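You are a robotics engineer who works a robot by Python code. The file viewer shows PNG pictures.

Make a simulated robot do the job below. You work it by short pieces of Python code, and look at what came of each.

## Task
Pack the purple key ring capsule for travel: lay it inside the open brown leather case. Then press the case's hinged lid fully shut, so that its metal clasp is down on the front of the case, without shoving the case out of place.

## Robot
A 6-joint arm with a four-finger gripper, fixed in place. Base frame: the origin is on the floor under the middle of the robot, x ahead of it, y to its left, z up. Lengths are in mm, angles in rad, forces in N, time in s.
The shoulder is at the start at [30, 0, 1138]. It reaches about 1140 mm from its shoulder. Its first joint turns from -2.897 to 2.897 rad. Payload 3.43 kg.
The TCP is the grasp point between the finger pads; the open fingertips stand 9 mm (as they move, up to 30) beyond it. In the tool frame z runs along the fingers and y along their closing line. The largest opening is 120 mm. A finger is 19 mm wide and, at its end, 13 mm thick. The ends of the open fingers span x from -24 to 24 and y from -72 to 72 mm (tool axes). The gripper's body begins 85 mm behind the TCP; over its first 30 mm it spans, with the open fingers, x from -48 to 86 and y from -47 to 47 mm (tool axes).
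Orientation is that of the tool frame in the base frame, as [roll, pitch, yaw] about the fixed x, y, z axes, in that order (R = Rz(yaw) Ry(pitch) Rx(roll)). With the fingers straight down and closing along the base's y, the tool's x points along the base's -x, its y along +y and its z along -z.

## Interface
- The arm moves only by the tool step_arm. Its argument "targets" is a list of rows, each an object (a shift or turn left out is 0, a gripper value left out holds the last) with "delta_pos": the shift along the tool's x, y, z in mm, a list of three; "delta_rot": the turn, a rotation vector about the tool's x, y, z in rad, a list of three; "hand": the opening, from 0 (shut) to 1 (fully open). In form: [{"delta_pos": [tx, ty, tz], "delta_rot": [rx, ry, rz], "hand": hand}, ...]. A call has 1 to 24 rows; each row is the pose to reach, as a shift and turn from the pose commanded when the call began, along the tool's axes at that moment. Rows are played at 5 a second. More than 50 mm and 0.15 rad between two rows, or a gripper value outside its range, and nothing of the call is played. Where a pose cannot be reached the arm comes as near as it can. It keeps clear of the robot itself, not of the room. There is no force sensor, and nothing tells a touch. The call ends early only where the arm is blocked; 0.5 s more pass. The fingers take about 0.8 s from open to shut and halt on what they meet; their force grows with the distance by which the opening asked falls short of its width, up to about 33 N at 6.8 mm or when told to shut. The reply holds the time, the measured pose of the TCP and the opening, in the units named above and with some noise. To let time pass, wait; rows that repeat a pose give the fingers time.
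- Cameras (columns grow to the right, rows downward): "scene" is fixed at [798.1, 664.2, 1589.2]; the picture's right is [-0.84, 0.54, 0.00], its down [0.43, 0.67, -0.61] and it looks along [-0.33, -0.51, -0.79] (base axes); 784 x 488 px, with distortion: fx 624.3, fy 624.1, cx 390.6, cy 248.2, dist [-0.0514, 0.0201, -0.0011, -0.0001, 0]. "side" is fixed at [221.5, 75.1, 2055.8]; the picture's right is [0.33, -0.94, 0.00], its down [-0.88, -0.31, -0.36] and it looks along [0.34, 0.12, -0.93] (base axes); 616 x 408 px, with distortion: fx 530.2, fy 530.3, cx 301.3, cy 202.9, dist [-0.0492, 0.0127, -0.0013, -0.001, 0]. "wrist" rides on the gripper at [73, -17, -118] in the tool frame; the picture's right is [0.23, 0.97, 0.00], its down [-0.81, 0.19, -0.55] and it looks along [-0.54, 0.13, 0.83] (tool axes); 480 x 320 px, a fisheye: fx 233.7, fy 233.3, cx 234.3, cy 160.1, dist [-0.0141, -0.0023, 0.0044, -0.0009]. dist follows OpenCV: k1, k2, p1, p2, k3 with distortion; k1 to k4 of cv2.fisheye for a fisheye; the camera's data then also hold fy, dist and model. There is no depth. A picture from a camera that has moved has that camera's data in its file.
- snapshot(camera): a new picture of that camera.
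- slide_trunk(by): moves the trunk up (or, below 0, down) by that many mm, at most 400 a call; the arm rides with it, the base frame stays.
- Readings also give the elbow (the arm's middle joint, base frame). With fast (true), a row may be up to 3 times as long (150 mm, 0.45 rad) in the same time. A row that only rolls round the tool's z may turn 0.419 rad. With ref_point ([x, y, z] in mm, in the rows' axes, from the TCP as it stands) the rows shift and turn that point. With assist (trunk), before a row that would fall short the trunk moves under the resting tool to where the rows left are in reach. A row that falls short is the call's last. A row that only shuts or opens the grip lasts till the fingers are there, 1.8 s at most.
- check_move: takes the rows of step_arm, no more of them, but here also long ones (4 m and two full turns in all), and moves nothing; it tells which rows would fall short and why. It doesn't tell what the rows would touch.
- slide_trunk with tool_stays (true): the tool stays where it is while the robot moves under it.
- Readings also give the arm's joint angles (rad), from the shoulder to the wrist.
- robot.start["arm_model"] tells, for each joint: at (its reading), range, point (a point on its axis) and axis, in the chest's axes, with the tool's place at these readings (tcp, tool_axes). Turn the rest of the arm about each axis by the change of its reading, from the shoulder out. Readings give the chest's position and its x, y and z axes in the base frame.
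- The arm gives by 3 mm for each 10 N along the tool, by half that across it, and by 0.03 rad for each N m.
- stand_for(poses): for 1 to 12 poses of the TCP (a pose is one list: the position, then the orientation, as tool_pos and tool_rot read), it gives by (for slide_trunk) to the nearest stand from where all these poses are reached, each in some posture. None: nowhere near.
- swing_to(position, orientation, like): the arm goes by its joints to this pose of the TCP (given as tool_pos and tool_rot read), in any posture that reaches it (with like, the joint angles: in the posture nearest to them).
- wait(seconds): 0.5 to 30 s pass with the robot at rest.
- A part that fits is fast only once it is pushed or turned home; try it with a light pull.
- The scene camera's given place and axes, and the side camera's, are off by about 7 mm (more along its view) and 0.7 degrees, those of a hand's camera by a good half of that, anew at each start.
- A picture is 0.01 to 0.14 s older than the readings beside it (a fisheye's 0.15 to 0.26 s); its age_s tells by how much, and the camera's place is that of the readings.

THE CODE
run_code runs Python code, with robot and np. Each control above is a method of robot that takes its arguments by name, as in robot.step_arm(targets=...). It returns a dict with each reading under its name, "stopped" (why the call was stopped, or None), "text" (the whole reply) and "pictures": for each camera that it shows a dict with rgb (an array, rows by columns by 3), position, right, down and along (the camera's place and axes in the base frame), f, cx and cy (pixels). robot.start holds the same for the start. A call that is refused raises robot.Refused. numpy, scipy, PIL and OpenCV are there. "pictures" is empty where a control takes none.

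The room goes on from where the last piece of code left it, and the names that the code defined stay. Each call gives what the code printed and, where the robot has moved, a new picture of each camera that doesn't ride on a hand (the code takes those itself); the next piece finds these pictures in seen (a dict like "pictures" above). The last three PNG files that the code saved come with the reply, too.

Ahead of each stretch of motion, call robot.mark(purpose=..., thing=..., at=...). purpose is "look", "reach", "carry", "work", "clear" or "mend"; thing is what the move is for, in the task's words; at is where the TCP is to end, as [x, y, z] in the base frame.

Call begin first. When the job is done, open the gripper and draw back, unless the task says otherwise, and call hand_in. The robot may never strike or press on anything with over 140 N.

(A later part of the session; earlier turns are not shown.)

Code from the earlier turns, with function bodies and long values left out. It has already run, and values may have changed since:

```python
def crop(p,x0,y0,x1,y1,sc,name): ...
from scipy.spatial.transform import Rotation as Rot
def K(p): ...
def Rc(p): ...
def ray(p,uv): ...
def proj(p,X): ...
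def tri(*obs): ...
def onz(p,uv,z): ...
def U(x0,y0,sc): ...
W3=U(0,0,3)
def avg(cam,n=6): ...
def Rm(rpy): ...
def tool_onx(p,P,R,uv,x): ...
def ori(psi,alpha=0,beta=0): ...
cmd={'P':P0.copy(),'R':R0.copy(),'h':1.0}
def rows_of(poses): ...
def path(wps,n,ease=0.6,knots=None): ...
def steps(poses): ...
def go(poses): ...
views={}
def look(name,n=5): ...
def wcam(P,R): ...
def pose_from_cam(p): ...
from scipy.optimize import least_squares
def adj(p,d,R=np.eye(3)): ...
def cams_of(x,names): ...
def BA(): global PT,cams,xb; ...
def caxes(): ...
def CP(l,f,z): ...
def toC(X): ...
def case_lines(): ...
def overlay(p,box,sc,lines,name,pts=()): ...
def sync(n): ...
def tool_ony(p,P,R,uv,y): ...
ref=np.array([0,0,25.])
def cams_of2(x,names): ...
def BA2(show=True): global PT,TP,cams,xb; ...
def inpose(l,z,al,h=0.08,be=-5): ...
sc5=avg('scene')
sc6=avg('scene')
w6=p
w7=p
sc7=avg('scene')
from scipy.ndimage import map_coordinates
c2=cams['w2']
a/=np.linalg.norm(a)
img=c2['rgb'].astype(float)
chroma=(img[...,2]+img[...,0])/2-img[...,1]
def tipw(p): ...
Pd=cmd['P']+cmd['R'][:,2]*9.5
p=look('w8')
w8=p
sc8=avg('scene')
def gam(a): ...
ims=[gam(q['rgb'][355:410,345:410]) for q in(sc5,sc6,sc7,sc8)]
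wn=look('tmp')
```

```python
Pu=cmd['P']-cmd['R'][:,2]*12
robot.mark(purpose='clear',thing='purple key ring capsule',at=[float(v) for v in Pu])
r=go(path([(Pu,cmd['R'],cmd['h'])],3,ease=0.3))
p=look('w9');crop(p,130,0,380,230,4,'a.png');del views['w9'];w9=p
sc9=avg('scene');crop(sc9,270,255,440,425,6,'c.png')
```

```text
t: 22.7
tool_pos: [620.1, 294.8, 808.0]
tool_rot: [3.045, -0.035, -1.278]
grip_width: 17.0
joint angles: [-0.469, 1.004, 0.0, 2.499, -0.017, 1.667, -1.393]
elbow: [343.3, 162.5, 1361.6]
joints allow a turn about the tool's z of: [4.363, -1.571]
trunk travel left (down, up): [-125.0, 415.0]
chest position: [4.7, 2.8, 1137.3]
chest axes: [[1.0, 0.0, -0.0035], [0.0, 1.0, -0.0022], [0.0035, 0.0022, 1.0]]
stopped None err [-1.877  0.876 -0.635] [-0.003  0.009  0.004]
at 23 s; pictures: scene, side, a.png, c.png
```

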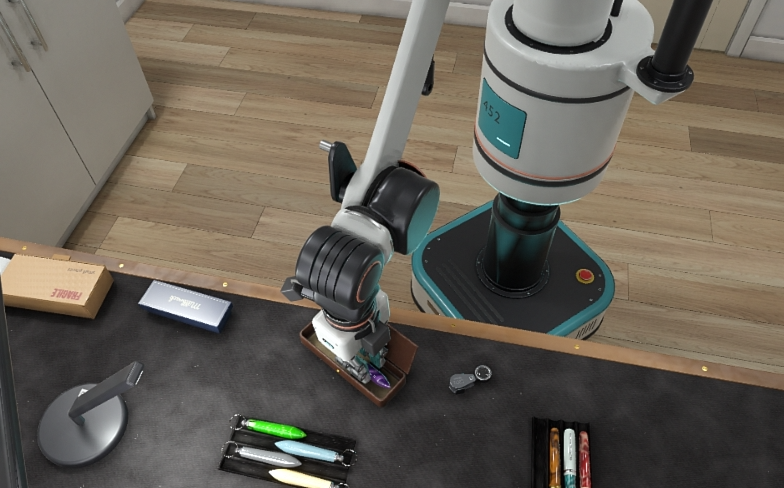

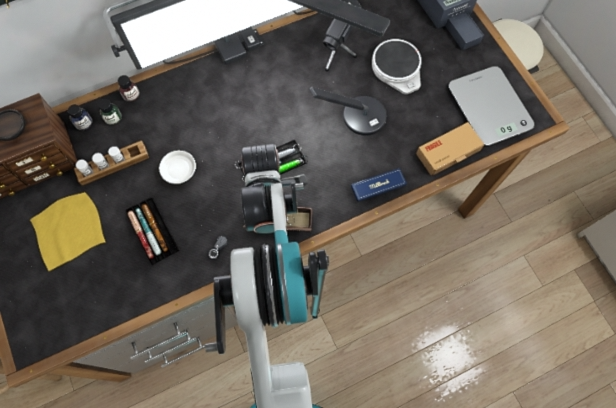

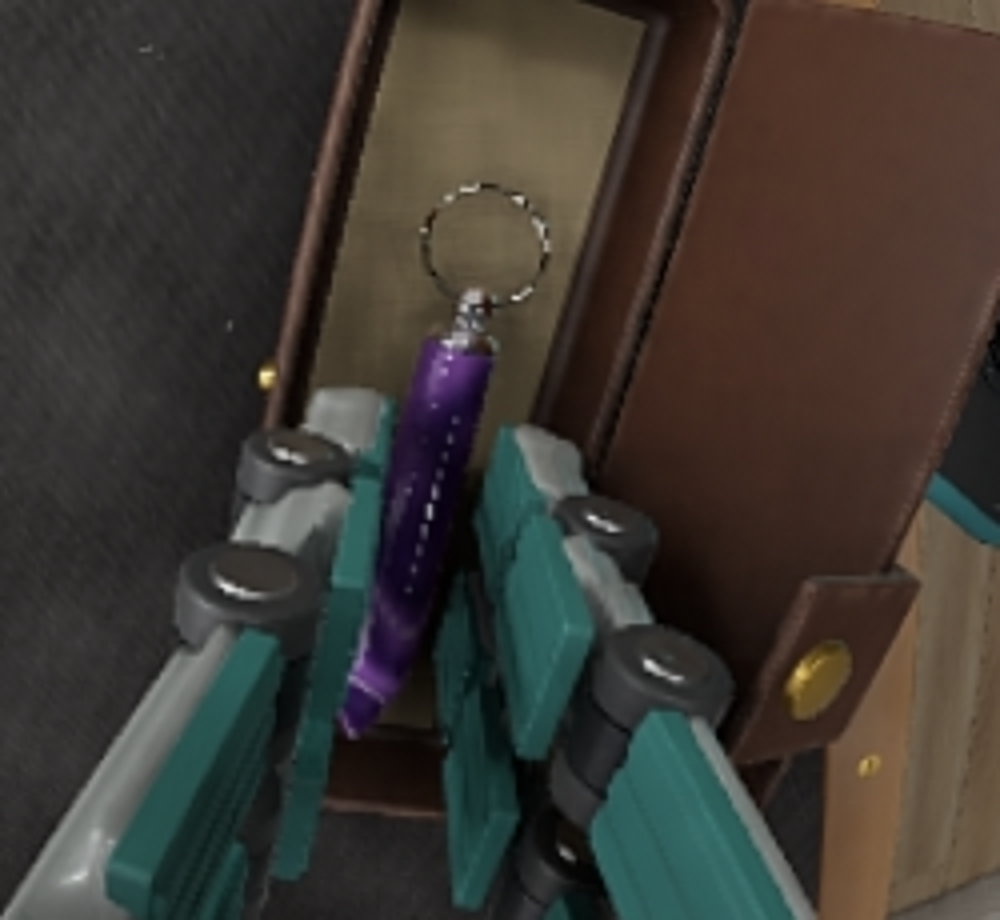

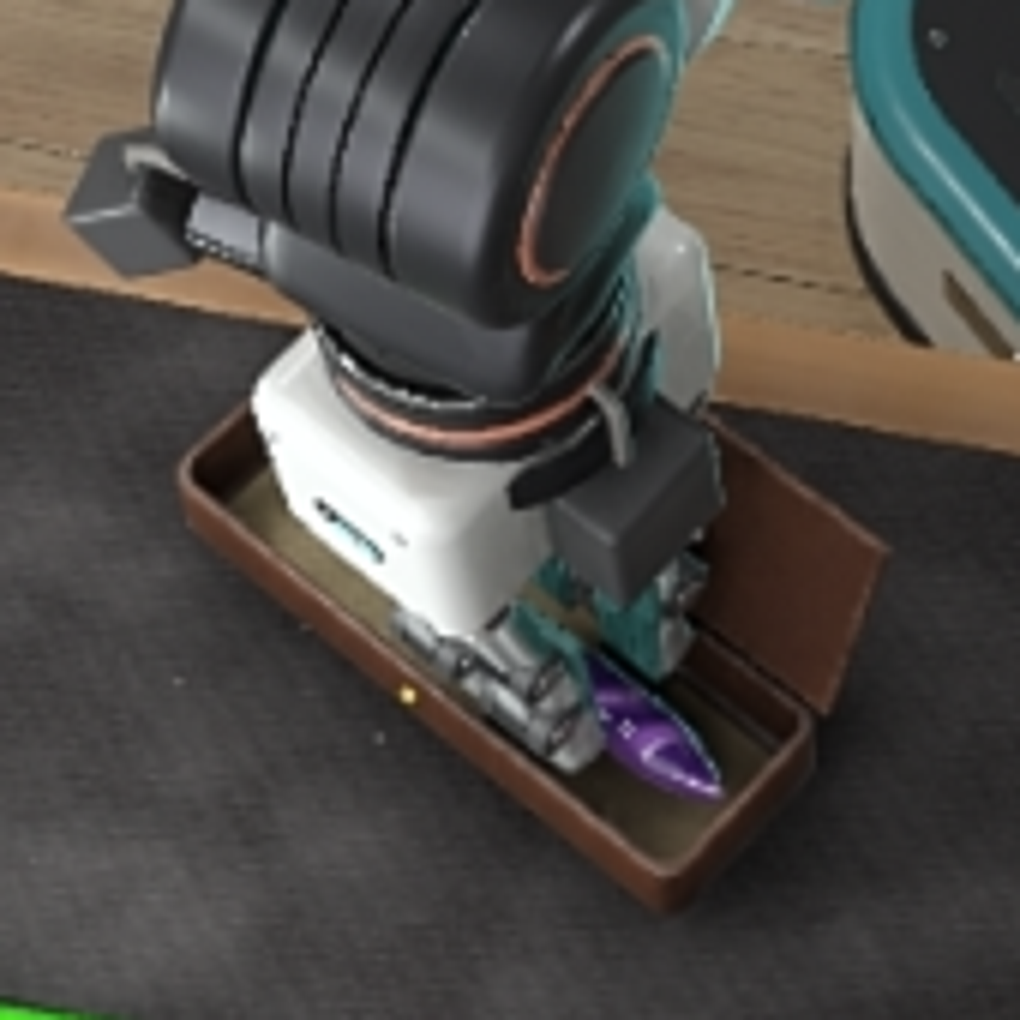

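```python
def cpose(l,f,z,al=0,be=0,h=0):
    R=ori(286.5,al,be);return (CP(l,f,z)-R@ref,R,h)
print(toC(cmd['P']+cmd['R']@ref))
h0=cmd['h']
pl=[cpose(22.5,1.2,793,2,-5,h0),cpose(22.5,2.5,810,2,-5,h0),cpose(22,3.5,831,1.8,-4.5,0.07),cpose(19,0,852,1.5,-4,0),cpose(14,-15,867,1,-3),cpose(9,-38,872,.6,-2),cpose(4,-60,867,.3,-1),cpose(1.5,-72,854),cpose(1,-75,839),cpose(1,-73,830)]
print(steps(pl))
robot.mark(purpose='reach',thing="case's hinged lid",at=[float(v) for v in pl[-1][0]])
r=go(pl)
p=look('w10');crop(p,0,0,480,320,3,'a.png');del views['w10'];w10=p
sc10=avg('scene');crop(sc10,270,255,440,425,6,'c.png')
```

```text
[ 22.435   0.216 783.745]
(np.float64(24.519953701760425), 0.01951332471823272)
t: 25.1
tool_pos: [555.1, 251.9, 857.1]
tool_rot: [3.137, 0.004, -1.281]
grip_width: 0.0
joint angles: [-0.443, 0.771, 0.0, 2.625, 0.005, 1.571, -1.417]
elbow: [290.3, 126.1, 1435.8]
joints allow a turn about the tool's z of: [4.363, -1.571]
trunk travel left (down, up): [-125.0, 415.0]
chest position: [4.3, 2.5, 1137.3]
chest axes: [[1.0, 0.0, -0.0031], [0.0, 1.0, -0.0019], [0.0031, 0.0019, 1.0]]
stopped None err [-0.922  0.774  2.1  ] [0.003 0.006 0.002]
at 25 s; pictures: scene, side, a.png, c.png
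```

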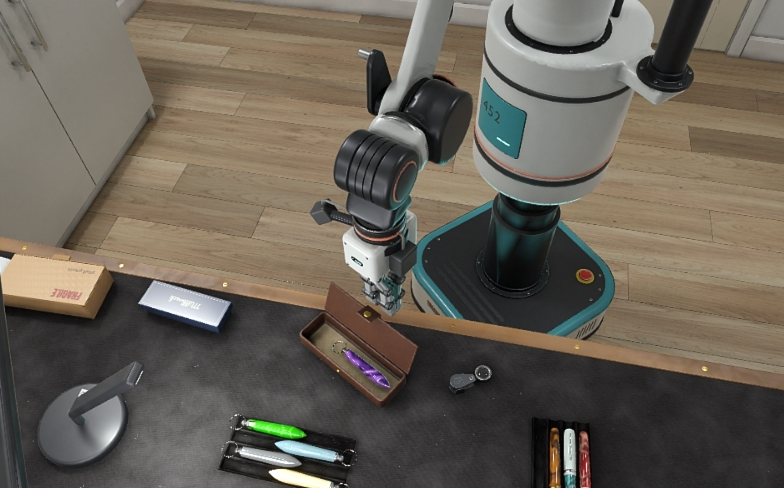

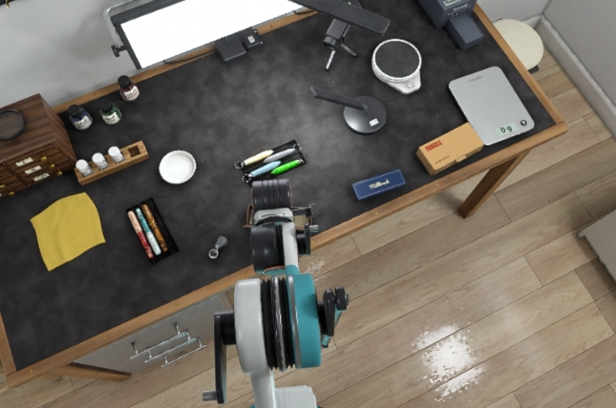

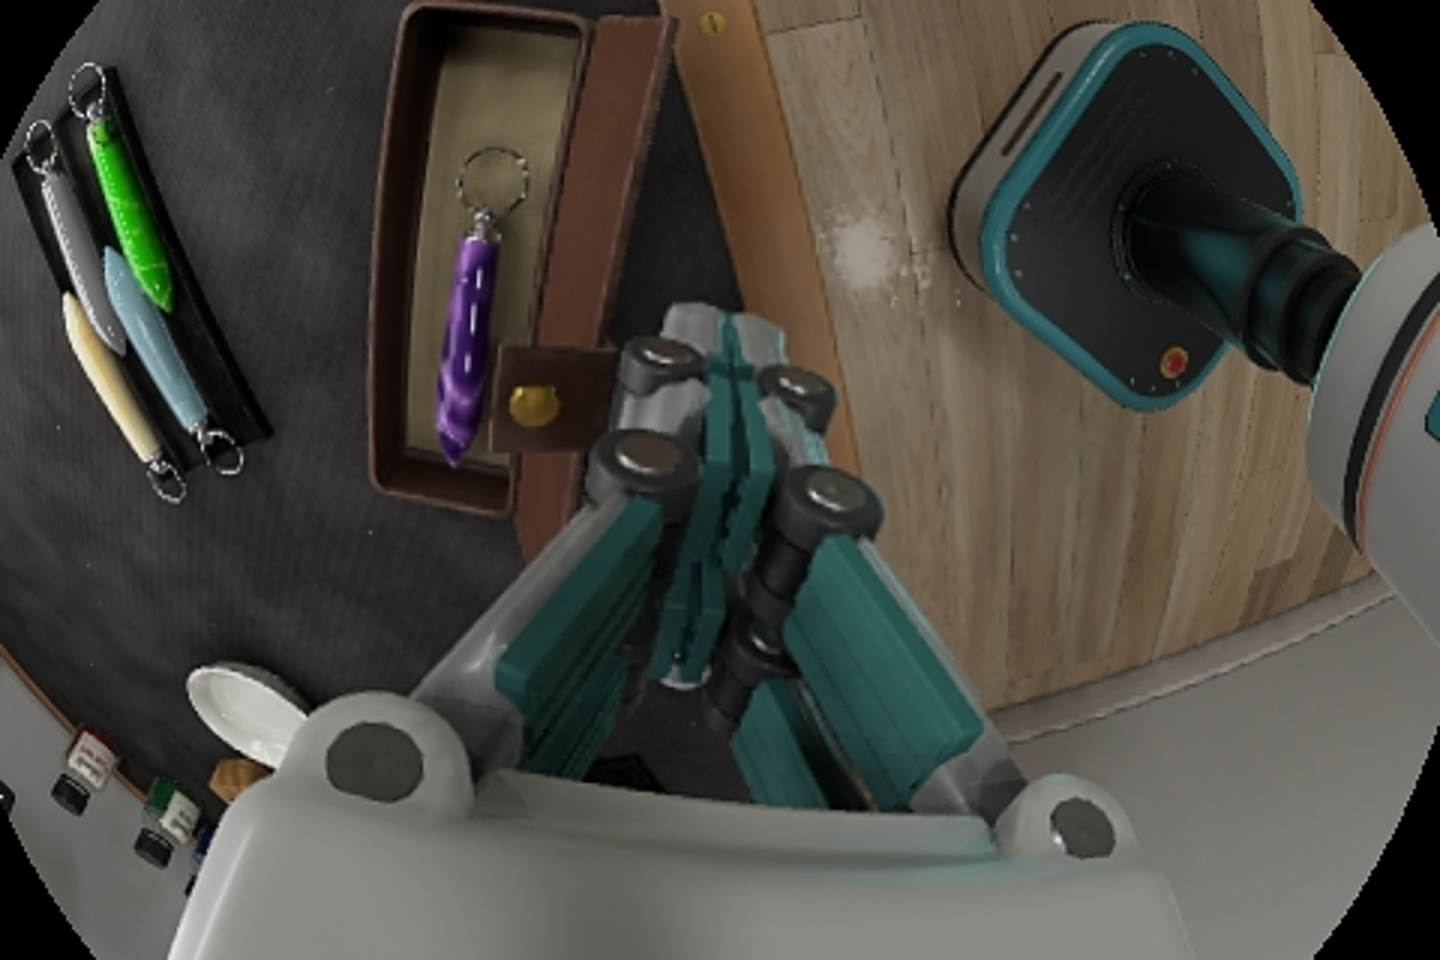

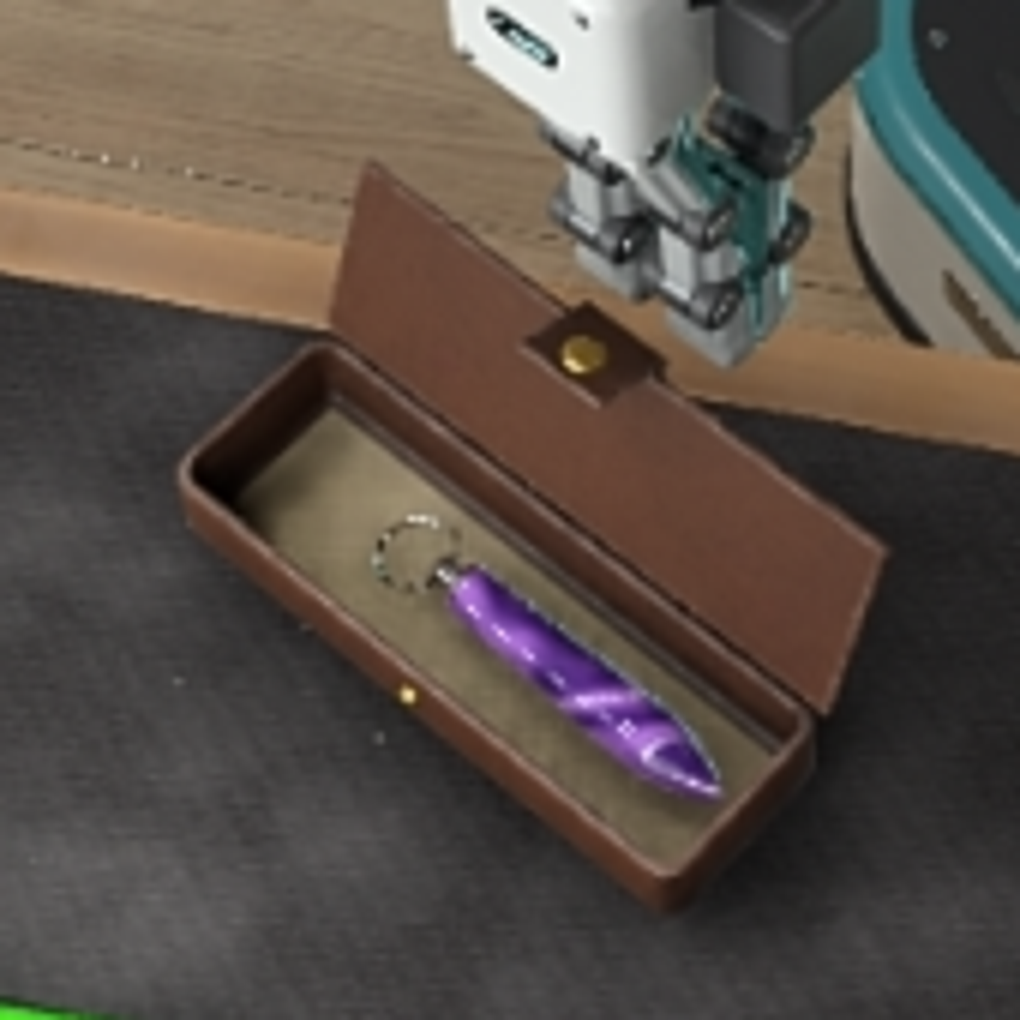

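```python
P,R=pose_from_cam(w10);Dc=U(270,255,6)
fixed={'green':W3(168,312),'blue':W3(108,247),'cream':W3(67,292),'grey':W3(123,355),'scrB':W3(712,23),'estop':W3(1175,361)}
def fitpose(p,fixed):
    P,R=pose_from_cam(p)
    def mk(d):
        Pn=P+d[:3];Rn=Rot.from_rotvec(d[3:]/1000).as_matrix()@R;c=adj(wcam(Pn,Rn),xb[12:18],Rn);c['rgb']=p['rgb'];return c,Pn,Rn
    o=least_squares(lambda d:np.r_[d/np.array([.7,.7,.7,2,2,2]),(proj(mk(d)[0],[PT[k] for k in fixed])-np.array(list(fixed.values()))).ravel()/.5],np.zeros(6),loss='soft_l1')
    print('d',o.x,'res',np.abs(o.fun[6:]).max()*.5);return mk(o.x)
c10,P10,R10=fitpose(w10,fixed);print('ref',toC(P10+R10@ref),'cmd',toC(cmd['P']+cmd['R']@ref))
cs=cams['sc']
for k,(a,b) in {'clasp':(Dc(582,354),W3(534,406)),'L1':(Dc(371,158),W3(676,18)),'hingeM':(Dc(330,330),W3(598,17)),'tab1':(Dc(521,343),W3(499,346)),'tab2':(Dc(598,408),W3(490,451)),'tab3':(Dc(587,298),W3(616,350)),'captip':(Dc(722,796),W3(452,467)),'neck':(Dc(463,582),W3(482,243))}.items():
    X,e=tri((cs,a),(c10,b));print(k,toC(X).round(1),e)
print('tips',[tool_onx(c10,P10,R10,W3(*uv),23.5).round(1) for uv in((730,314),(700,304),(672,305),(783,333),(622,352),(835,398))])
print('tips scene',[tool_onx(cs,P10,R10,Dc(*uv),-23.5).round(1) for uv in((730,367),(760,345),(790,312))])
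print('stud before/after',toC(onz(cs,Dc(411,692),773)),toC(onz(cs,Dc(407,694),773)))
```

```text
d [ 0.016  0.772  2.962  2.06  -0.907 -0.334] res 0.4848453275864131
ref [  0.563 -74.769 834.058] cmd [  1. -73. 830.]
clasp [  1.3 -38.3 845.3] [0.4, 0.4]
L1 [-80.7 -50.7 833.8] [0.4, 0.4]
hingeM [-80.4 -28.5 782.7] [0.6, 0.6]
tab1 [-11.2 -30.3 846.6] [0.3, 0.3]
tab2 [ 14.1 -29.7 846.1] [0.4, 0.4]
tab3 [-11.5 -53.2 838.1] [0.1, 0.1]
captip [ 74.3  -0.5 772.1] [0.1, 0.1]
neck [ -9.7  -3.5 771.5] [1.2, 1.2]
tips [array([23.5,  0.6, 25.8]), array([23.5, -6. , 28. ]), array([ 23.5, -11.9,  23.5]), array([23.5, 11.8, 21.4]), array([ 23.5, -19.4,  -5.7]), array([23.5, 18.5, -5.8])]
tips scene [array([-23.5, -11.7,  26.7]), array([-23.5,  -1. ,  30.3]), array([-23.5,  10. ,  29.2])]
stud before/after [  0.858  27.377 773.   ] [  0.495  28.375 773.   ]
at 25 s; pictures: none, as the robot has not moved
```

```python
H=np.array([-27.3,785.]);off=np.array([-0.7,2.0])
def tippose(f,z): return cpose(1,f-off[0],z+3.5-off[1])
def arc(th,r):
    t=np.radians(th);C_=H+r*np.array([np.cos(t),np.sin(t)])+7.5*np.array([-np.sin(t),np.cos(t)])
    return C_[0]-8.5,C_[1]-4
fz=[(-68,826),(-62,825),(-55,825),(-48.5,825.3),arc(88,44.5),arc(79,45),arc(72,45)]
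print(np.round(fz,1));pl=[tippose(*q) for q in fz]
robot.mark(purpose='work',thing="case's hinged lid",at=[float(v) for v in pl[-1][0]])
r=go(pl)
p=look('w11');crop(p,0,0,480,320,3,'a.png');del views['w11'];w11=p
sc11=avg('scene');crop(sc11,270,255,440,425,6,'c.png')
```

```text
[[-68.  826. ]
 [-62.  825. ]
 [-55.  825. ]
 [-48.5 825.3]
 [-41.7 825.7]
 [-34.6 826.6]
 [-29.  826.1]]
t: 27.0
tool_pos: [598.8, 265.2, 853.8]
tool_rot: [3.136, 0.004, -1.281]
grip_width: 0.0
joint angles: [-0.435, 0.834, 0.0, 2.543, 0.005, 1.573, -1.426]
elbow: [308.7, 131.0, 1414.6]
joints allow a turn about the tool's z of: [4.363, -1.571]
trunk travel left (down, up): [-125.0, 415.0]
chest position: [4.4, 2.5, 1137.3]
chest axes: [[1.0, 0.0, -0.0033], [0.0, 1.0, -0.002], [0.0033, 0.002, 1.0]]
stopped None err [-0.055  1.387  1.185] [0.002 0.007 0.002]
at 27 s; pictures: scene, side, a.png, c.png
```

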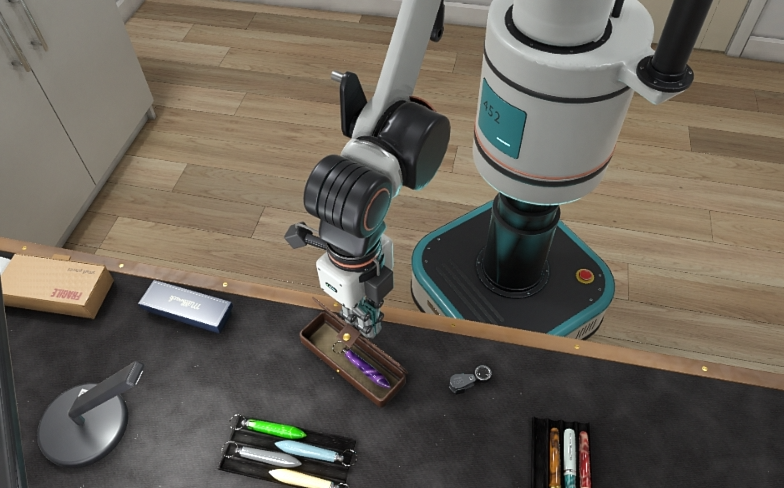

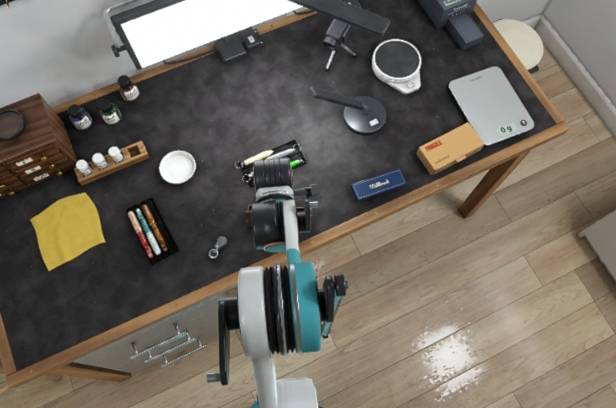

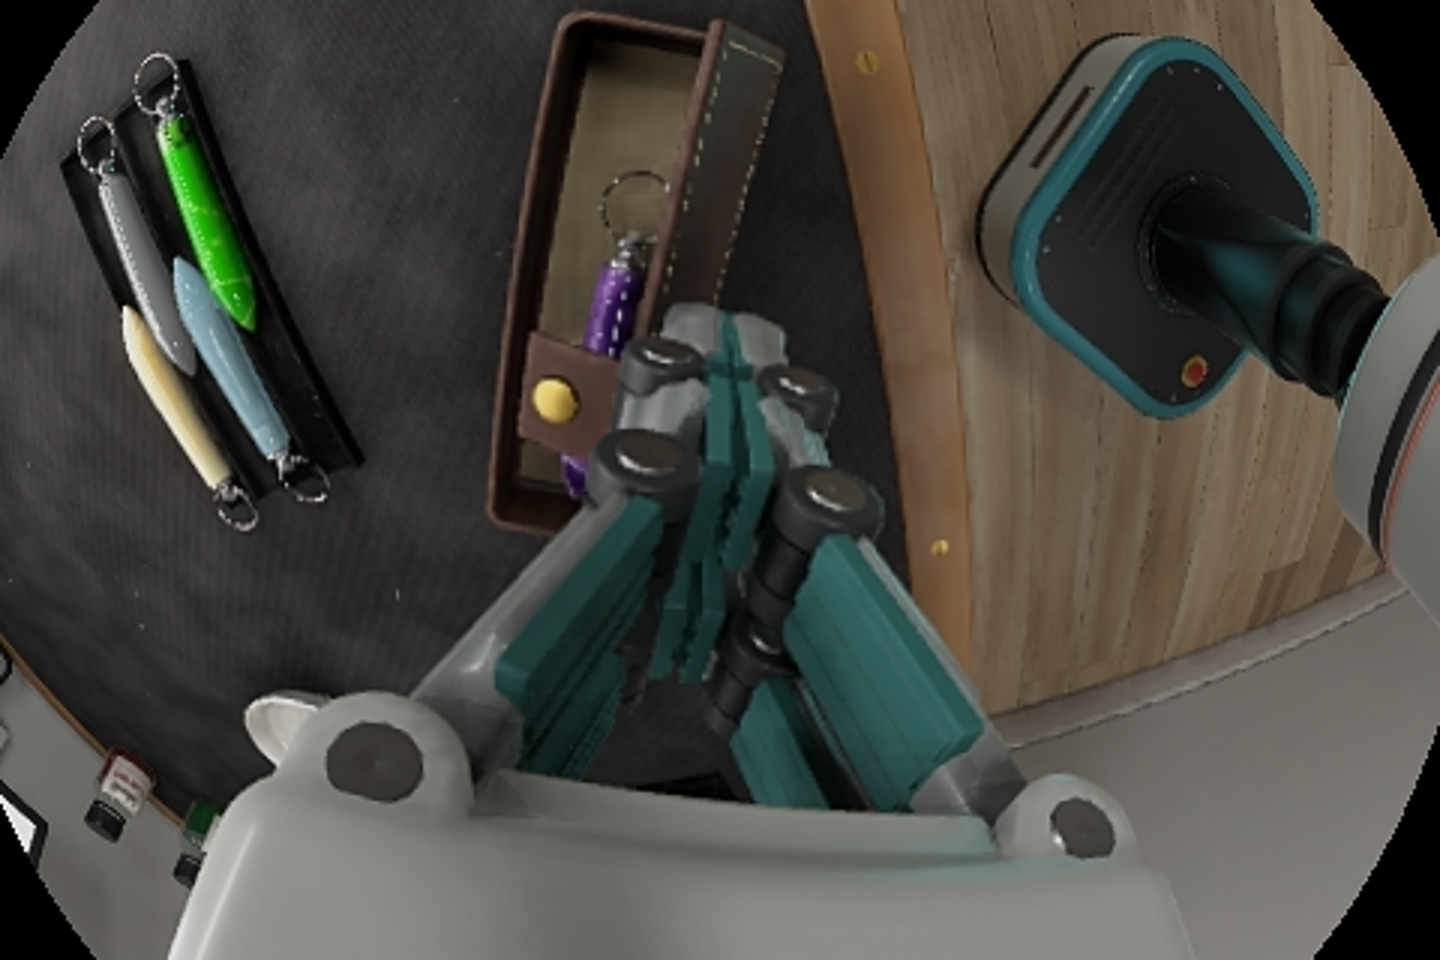

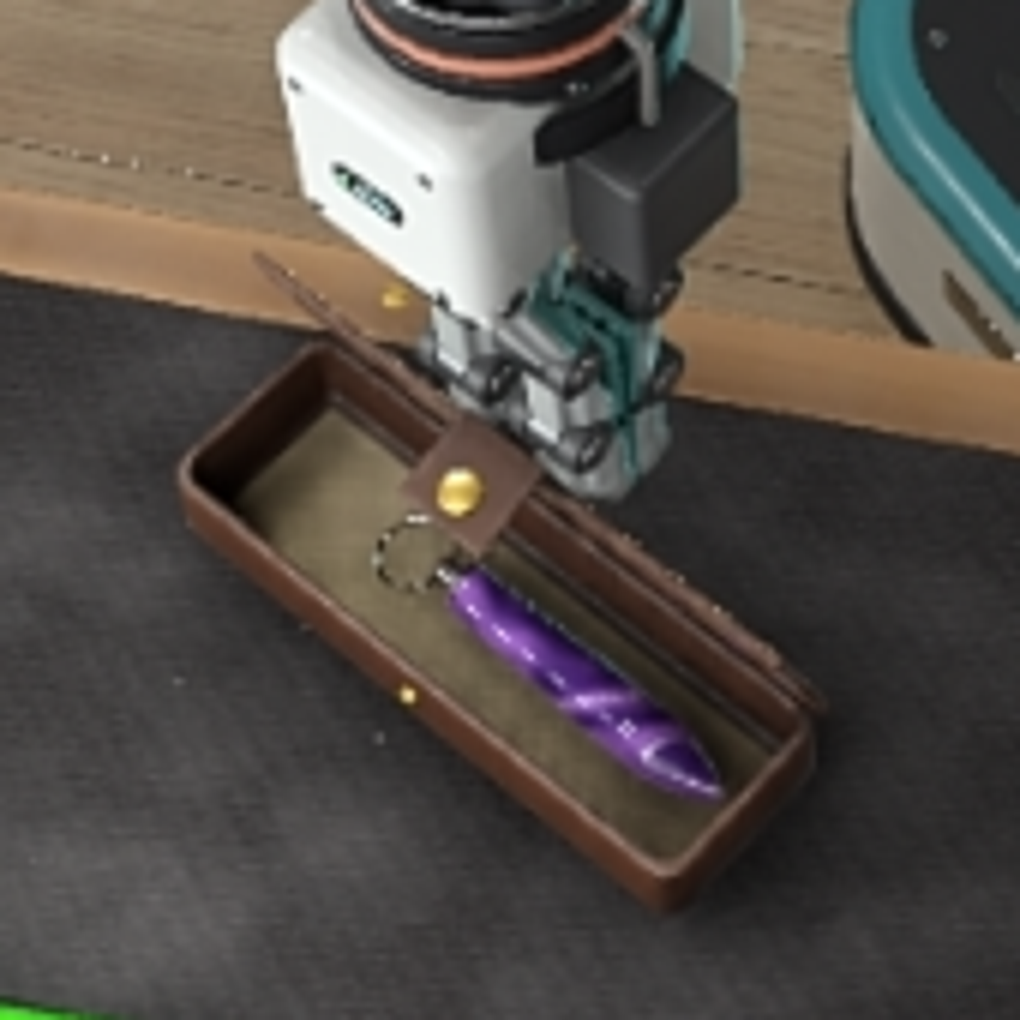

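```python
c11,P11,R11=fitpose(w11,{'green':W3(250,331),'blue':W3(179,257),'cream':W3(125,306),'grey':W3(191,376),'scrB':W3(866,63),'scrC':W3(939,547),'estop':W3(1195,371)})
print('ref',toC(P11+R11@ref),'cmd',toC(cmd['P']+cmd['R']@ref))
X,e=tri((cs,Dc(459,492)),(c11,W3(556,400)));v=toC(X)[1:]-H;v0=np.array([-36.7,845.7])-H
print(toC(X),e,np.linalg.norm(v),np.linalg.norm(v0),'angle',111.5+np.degrees(np.arctan2(v[1],v[0])-np.arctan2(v0[1],v0[0])))
fz=[arc(64,45),arc(54,45.3),arc(43,45.6),arc(32,46),arc(22,46.3),arc(13,46.6),arc(6,47),arc(1,47)]
fz+=[(fz[-1][0],786.5),(fz[-1][0],785.5)]
print(np.round(fz,1));pl=[tippose(*q) for q in fz]
robot.mark(purpose='work',thing="case's hinged lid",at=[float(v) for v in pl[-1][0]])
r=go(pl)
p=look('w12');crop(p,0,0,480,320,3,'a.png');del views['w12'];w12=p
sc12=avg('scene');crop(sc12,270,255,440,425,6,'c.png')
```

```text
d [-0.322 -1.142  0.707 -0.741  1.083  0.274] res 0.8184759773382737
ref [  1.236 -29.007 828.359] cmd [  1.    -28.327 827.615]
[  0.897   3.358 837.117] [0.5, 0.5] 60.46620738252571 61.42352969343268 angle 72.23080503096668
[[-22.8 824.7]
 [-15.2 822.1]
 [ -7.6 817.6]
 [ -0.8 811.7]
 [  4.3 805.3]
 [  7.9 798.8]
 [ 10.2 793.4]
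 [ 11.1 789.3]
 [ 11.1 786.5]
 [ 11.1 785.5]]
t: 29.3
tool_pos: [636.4, 276.2, 816.3]
tool_rot: [3.137, 0.004, -1.281]
grip_width: 0.0
joint angles: [-0.424, 0.965, 0.0, 2.524, 0.003, 1.571, -1.436]
elbow: [341.7, 140.7, 1373.6]
joints allow a turn about the tool's z of: [4.363, -1.571]
trunk travel left (down, up): [-125.0, 415.0]
chest position: [2.6, 3.6, 1137.5]
chest axes: [[1.0, 0.0, -0.0025], [0.0, 1.0, -0.0016], [0.0025, 0.0016, 1.0]]
stopped None err [-0.894  1.001  4.3  ] [0.003 0.006 0.002]
at 29 s; pictures: scene, side, a.png, c.png
```

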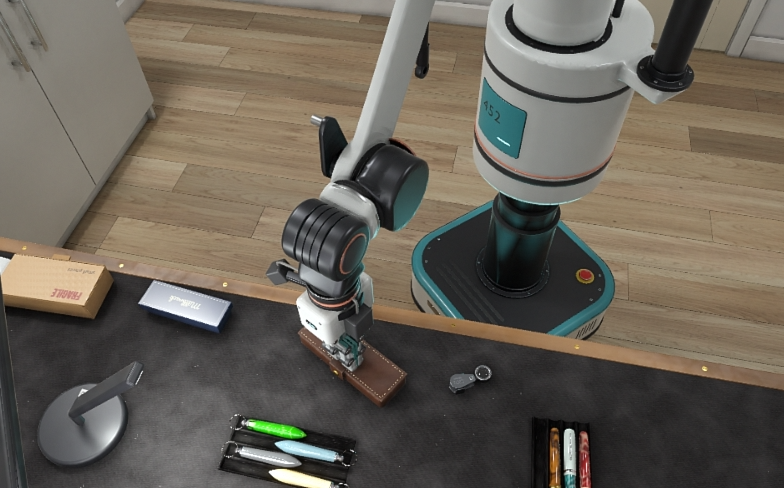

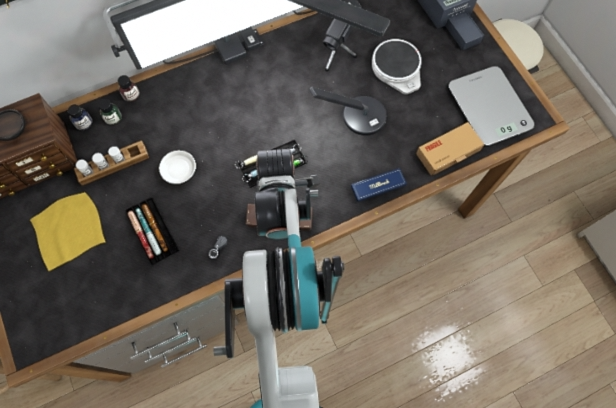

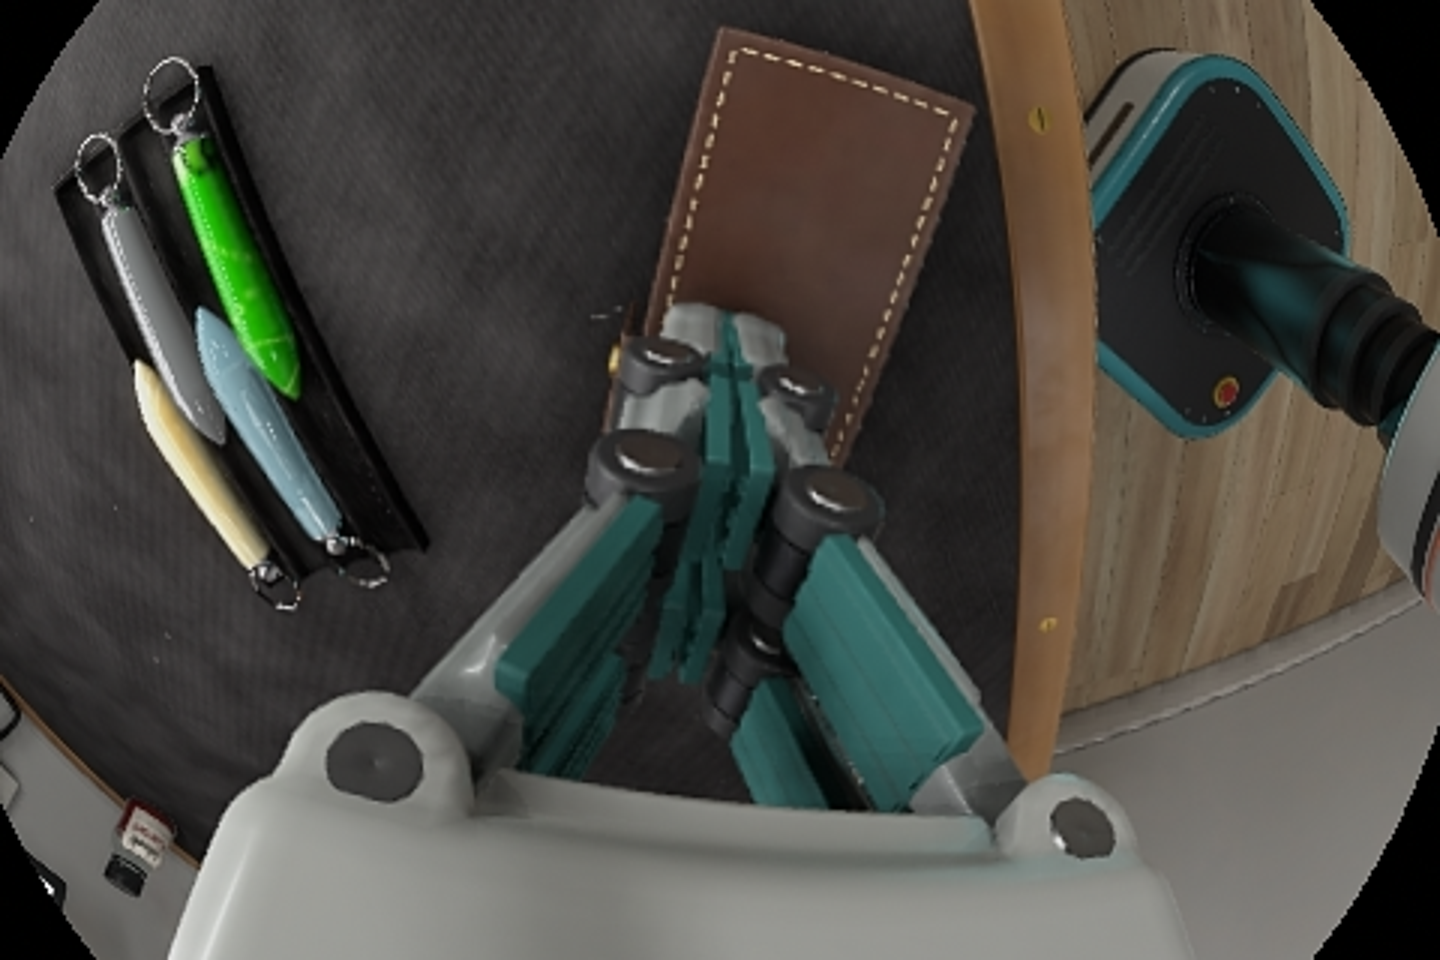

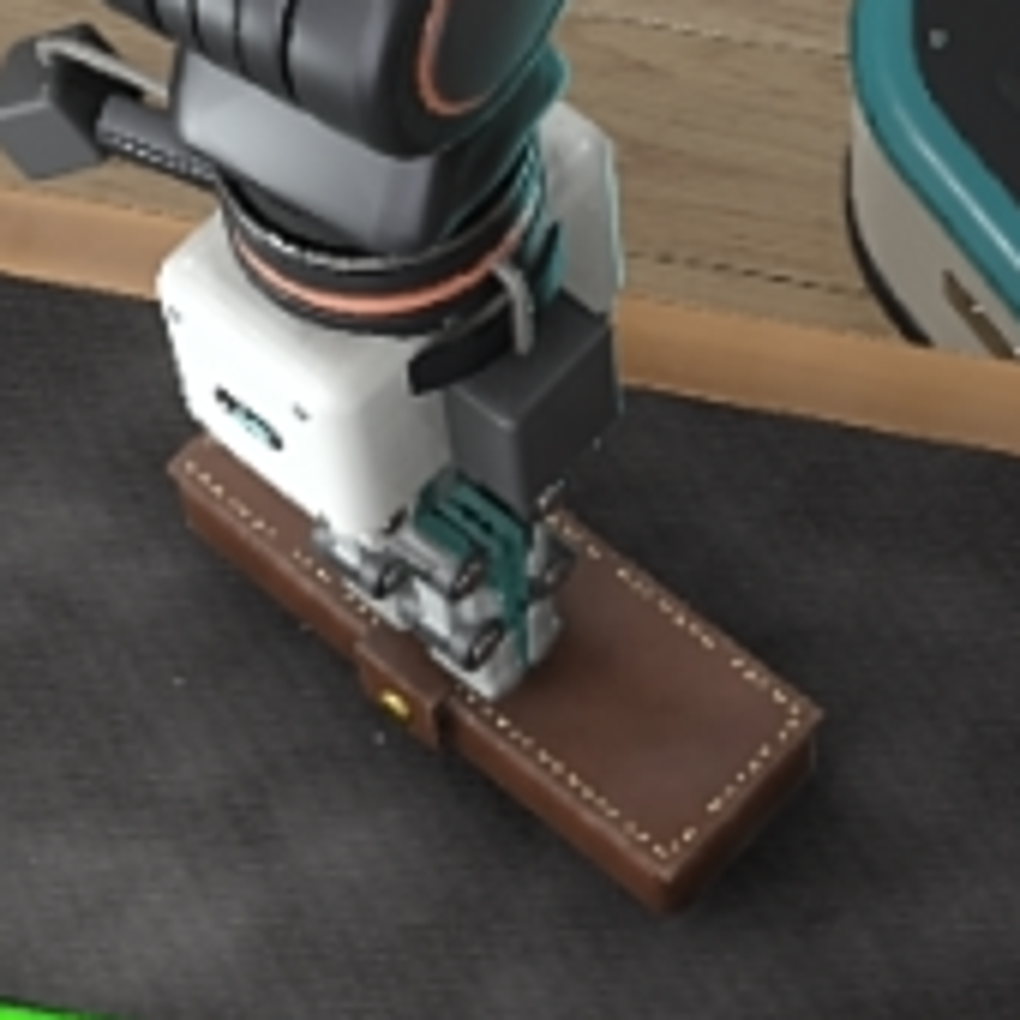

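```python
c12,P12,R12=fitpose(w12,{'green':W3(296,399),'blue':W3(199,306),'cream':W3(137,359),'grey':W3(222,443),'scrB':W3(1039,120),'scrC':W3(1048,625),'estop':W3(1226,391)})
print('ref',toC(P12+R12@ref),'cmd',toC(cmd['P']+cmd['R']@ref))
X,e=tri((cs,Dc(394,704)),(c12,W3(616,360)));v=toC(X)[1:]-H
print('clasp',toC(X),e,np.linalg.norm(v),'angle',111.5+np.degrees(np.arctan2(v[1],v[0])-np.arctan2(v0[1],v0[0])))
X,e=tri((cs,Dc(167,466)),(c12,W3(722,27)));print('front corner',toC(X),e)
print('back corner',toC(onz(c12,W3(975,106),787.5)),'scene corners',[toC(onz(cs,Dc(*uv),787.5)).round(1) for uv in((167,466),(668,880),(823,714))])
ims=[gam(q['rgb'][345:415,320:415]) for q in(sc10,sc12)]
crop(np.hstack(ims),0,0,190,70,8,'a.png')
```

```text
d [-1.678 -0.413  0.373 -0.125  1.609  0.986] res 0.5524363826738607
ref [  1.01   10.694 791.106] cmd [  1.     11.762 787.   ]
clasp [  0.647  32.536 774.548] [0.2, 0.2] 60.74154787256541 angle 2.789110731428238
front corner [-80.981  26.253 786.424] [0.0, 0.0]
back corner [-80.905 -27.341 787.5  ] scene corners [array([-80.4,  26.6, 787.5]), array([ 83.4,  28.1, 787.5]), array([ 83.6, -26.2, 787.5])]
at 29 s; pictures: a.png
```

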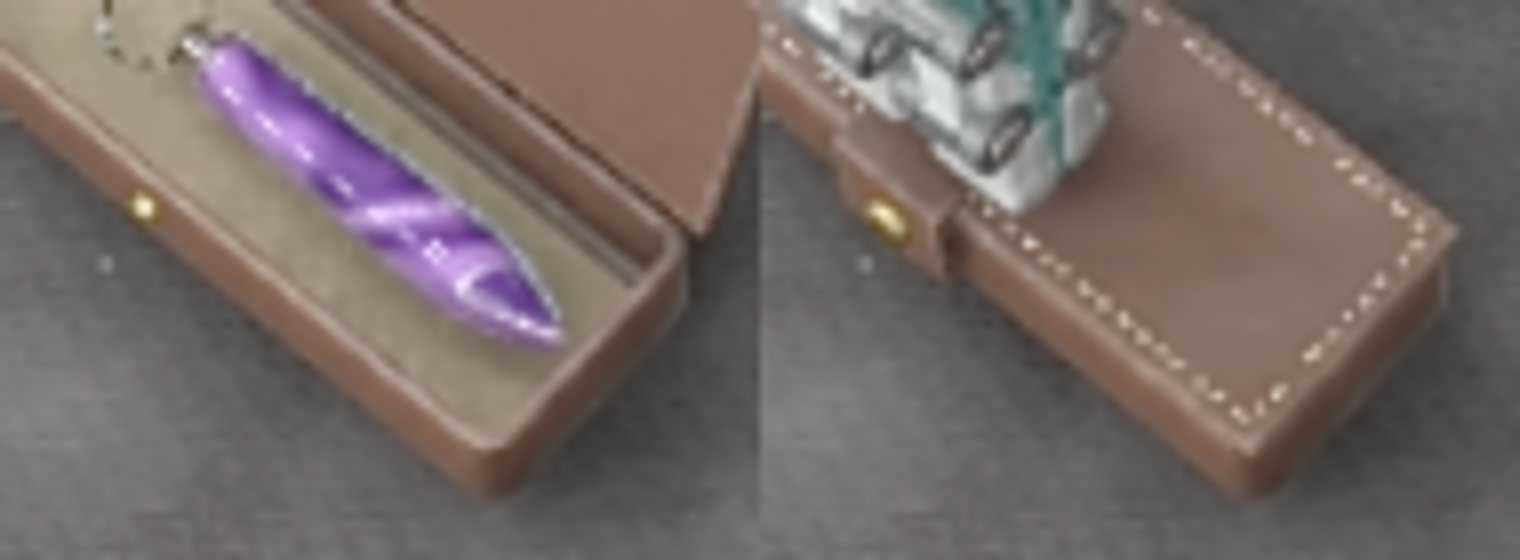

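```python
pl=[cpose(1,11.5,793),cpose(1,11,807),cpose(1,7,830,h=0.15),cpose(1,-4,858,h=0.4),cpose(1,-20,886,h=0.65),cpose(1,-40,910,h=0.9),cpose(1,-57,926,h=1),cpose(1,-66,933,h=1)]
robot.mark(purpose='clear',thing='brown leather case',at=[float(v) for v in pl[-1][0]])
r=go(pl)
p=look('w13');crop(p,0,0,480,320,3,'a.png');del views['w13'];w13=p
sc13=avg('scene');crop(sc13,270,255,440,425,6,'c.png')
ims=[gam(q['rgb'][345:415,320:415]) for q in(sc12,sc13)]
crop(np.hstack(ims),0,0,190,70,8,'b.png')
```

```text
t: 31.4
tool_pos: [562.4, 255.7, 960.1]
tool_rot: [3.139, 0.002, -1.281]
grip_width: 119.8
joint angles: [-0.445, 0.576, 0.0, 2.396, 0.003, 1.569, -1.415]
elbow: [233.7, 96.6, 1485.3]
joints allow a turn about the tool's z of: [4.363, -1.571]
trunk travel left (down, up): [-125.0, 415.0]
chest position: [3.0, 3.7, 1137.3]
chest axes: [[1.0, 0.0, -0.0028], [0.0, 1.0, -0.0018], [0.0028, 0.0018, 1.0]]
stopped None err [-0.334  2.586  2.1  ] [0.001 0.003 0.002]
at 31 s; pictures: scene, side, a.png, c.png, b.png
```

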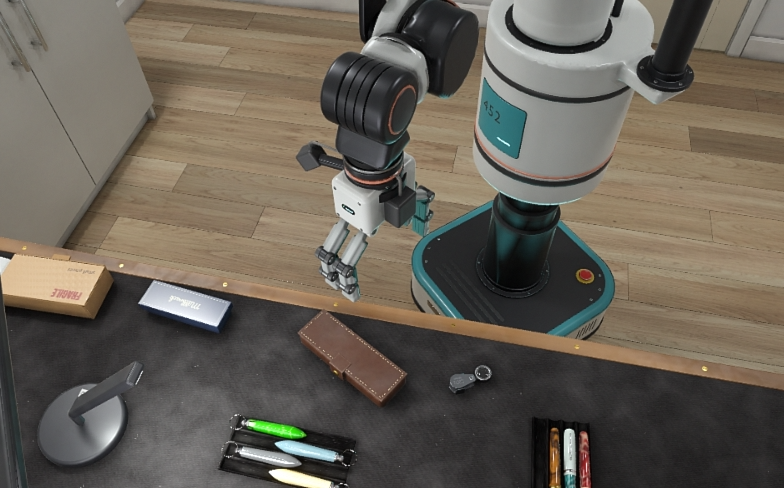

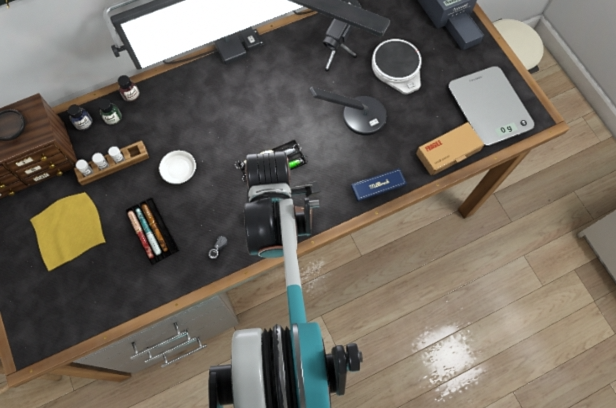

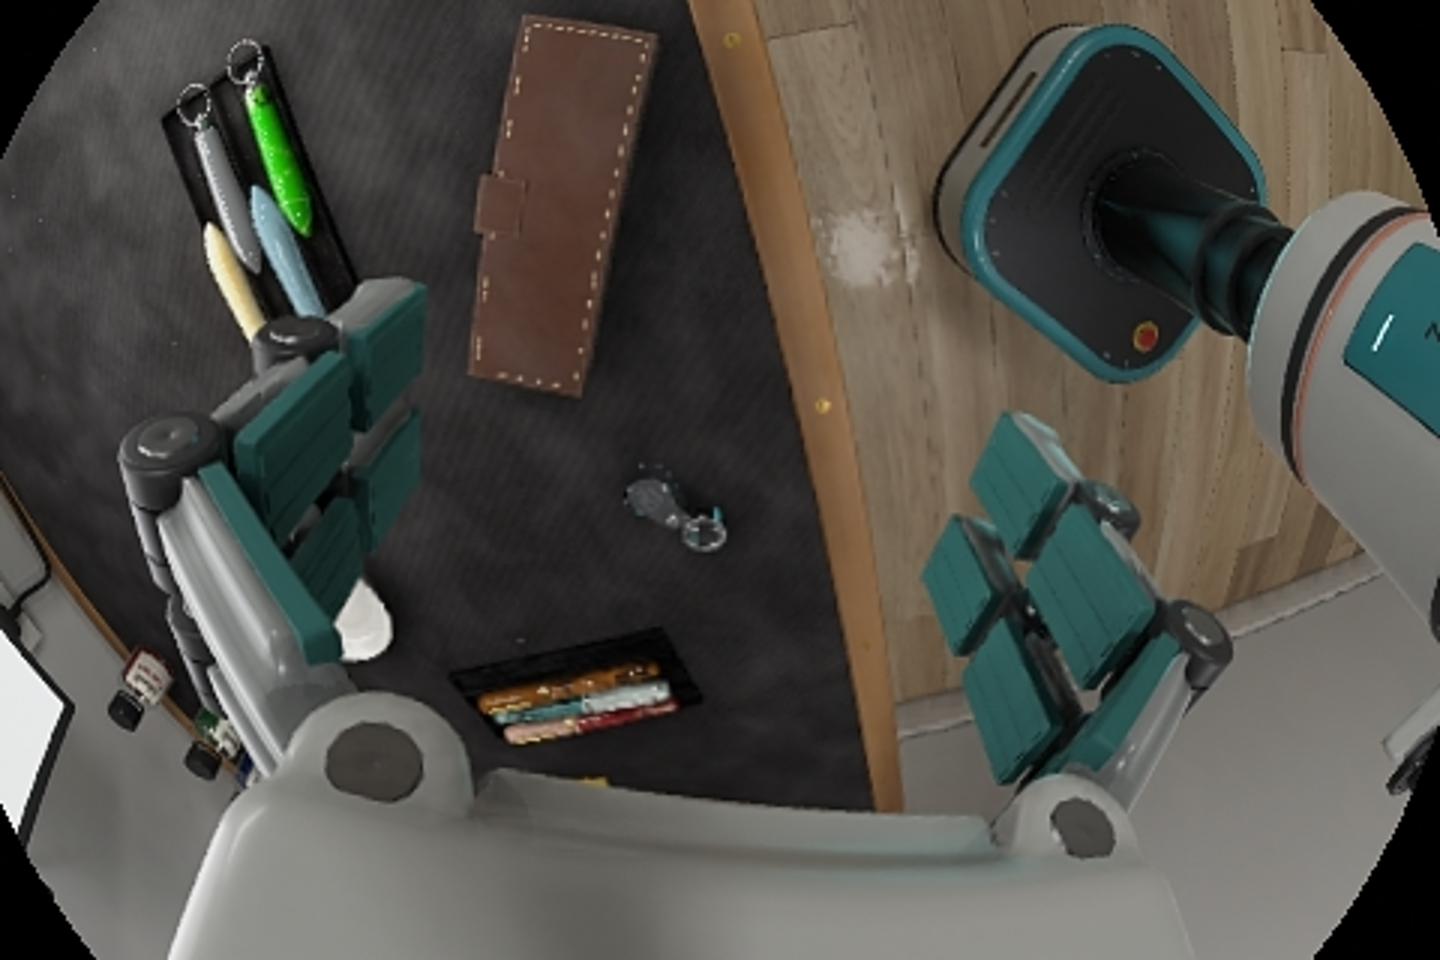

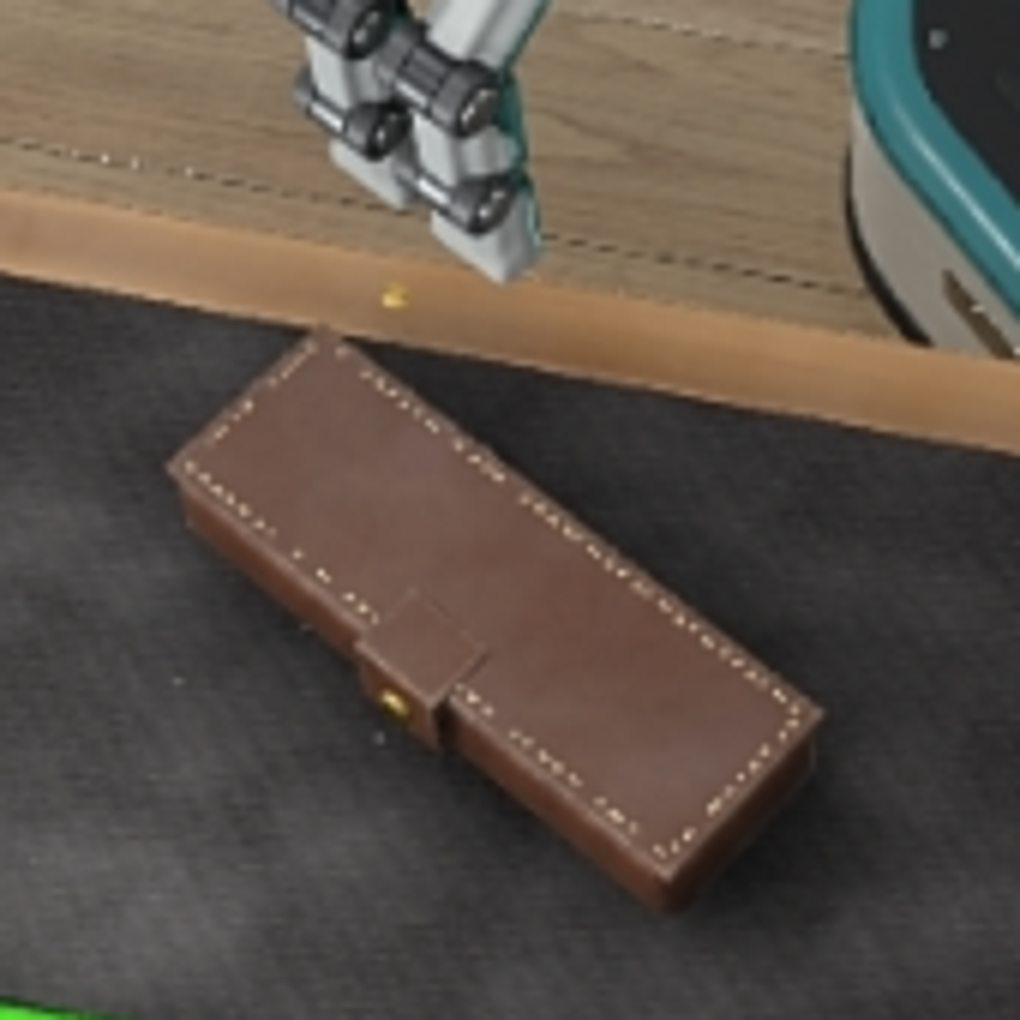

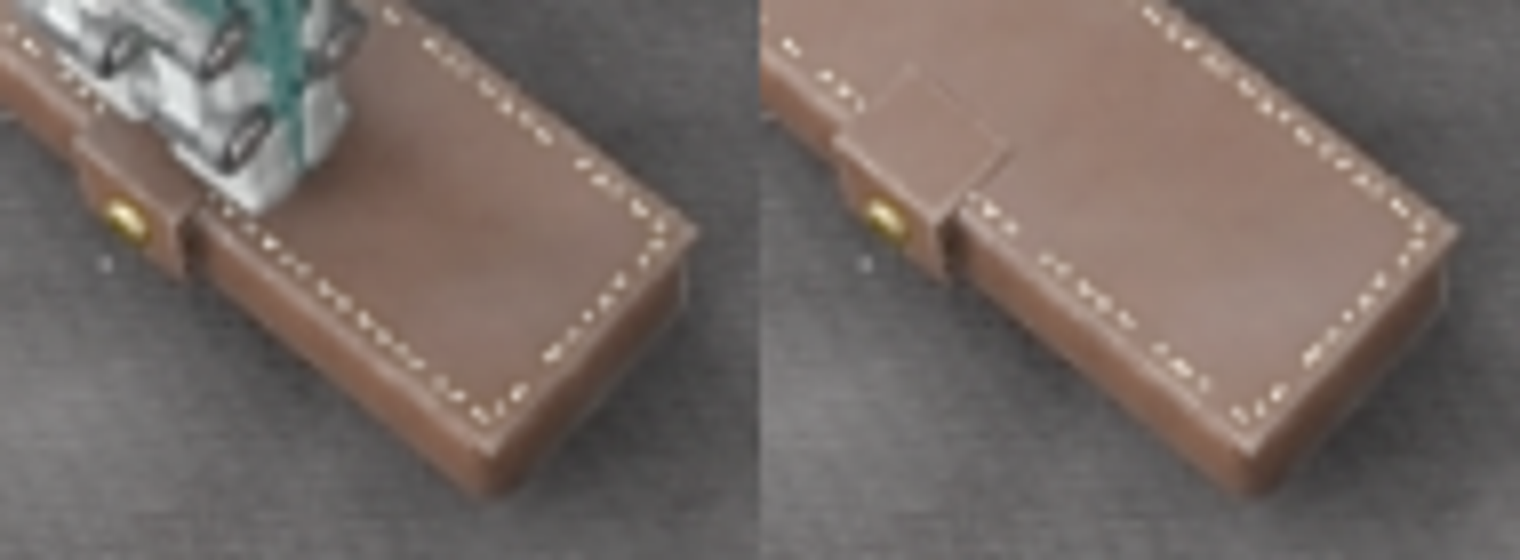

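```python
c13,P13,R13=fitpose(w13,{'green':W3(306,236),'blue':W3(254,185),'cream':W3(207,223),'grey':W3(257,273),'scrB':W3(731,40),'scrC':W3(823,406),'estop':W3(1146,337),'loupe':W3(704,533)})
for k,(a,b) in {'front-':(Dc(167,466),W3(523,15)),'back-':(Dc(320,325),W3(658,34)),'front+':(Dc(668,880),W3(468,375)),'back+':(Dc(823,714),W3(581,397))}.items():
    X,e=tri((cs,a),(c13,b));print(k,toC(X).round(1),e)
```

```text
d [ 0.383  0.116  0.117 -0.02  -0.74  -0.025] res 0.4433485726231652
front- [-80.7  26.1 786.5] [0.3, 0.3]
back- [-81.5 -27.9 784.6] [0.5, 0.5]
front+ [ 83.3  27.7 787. ] [0.2, 0.2]
back+ [ 83.6 -26.9 786.8] [0.5, 0.5]
at 31 s; pictures: none, as the robot has not moved
```

Request:
hand_in()

```text
Handed in.
```

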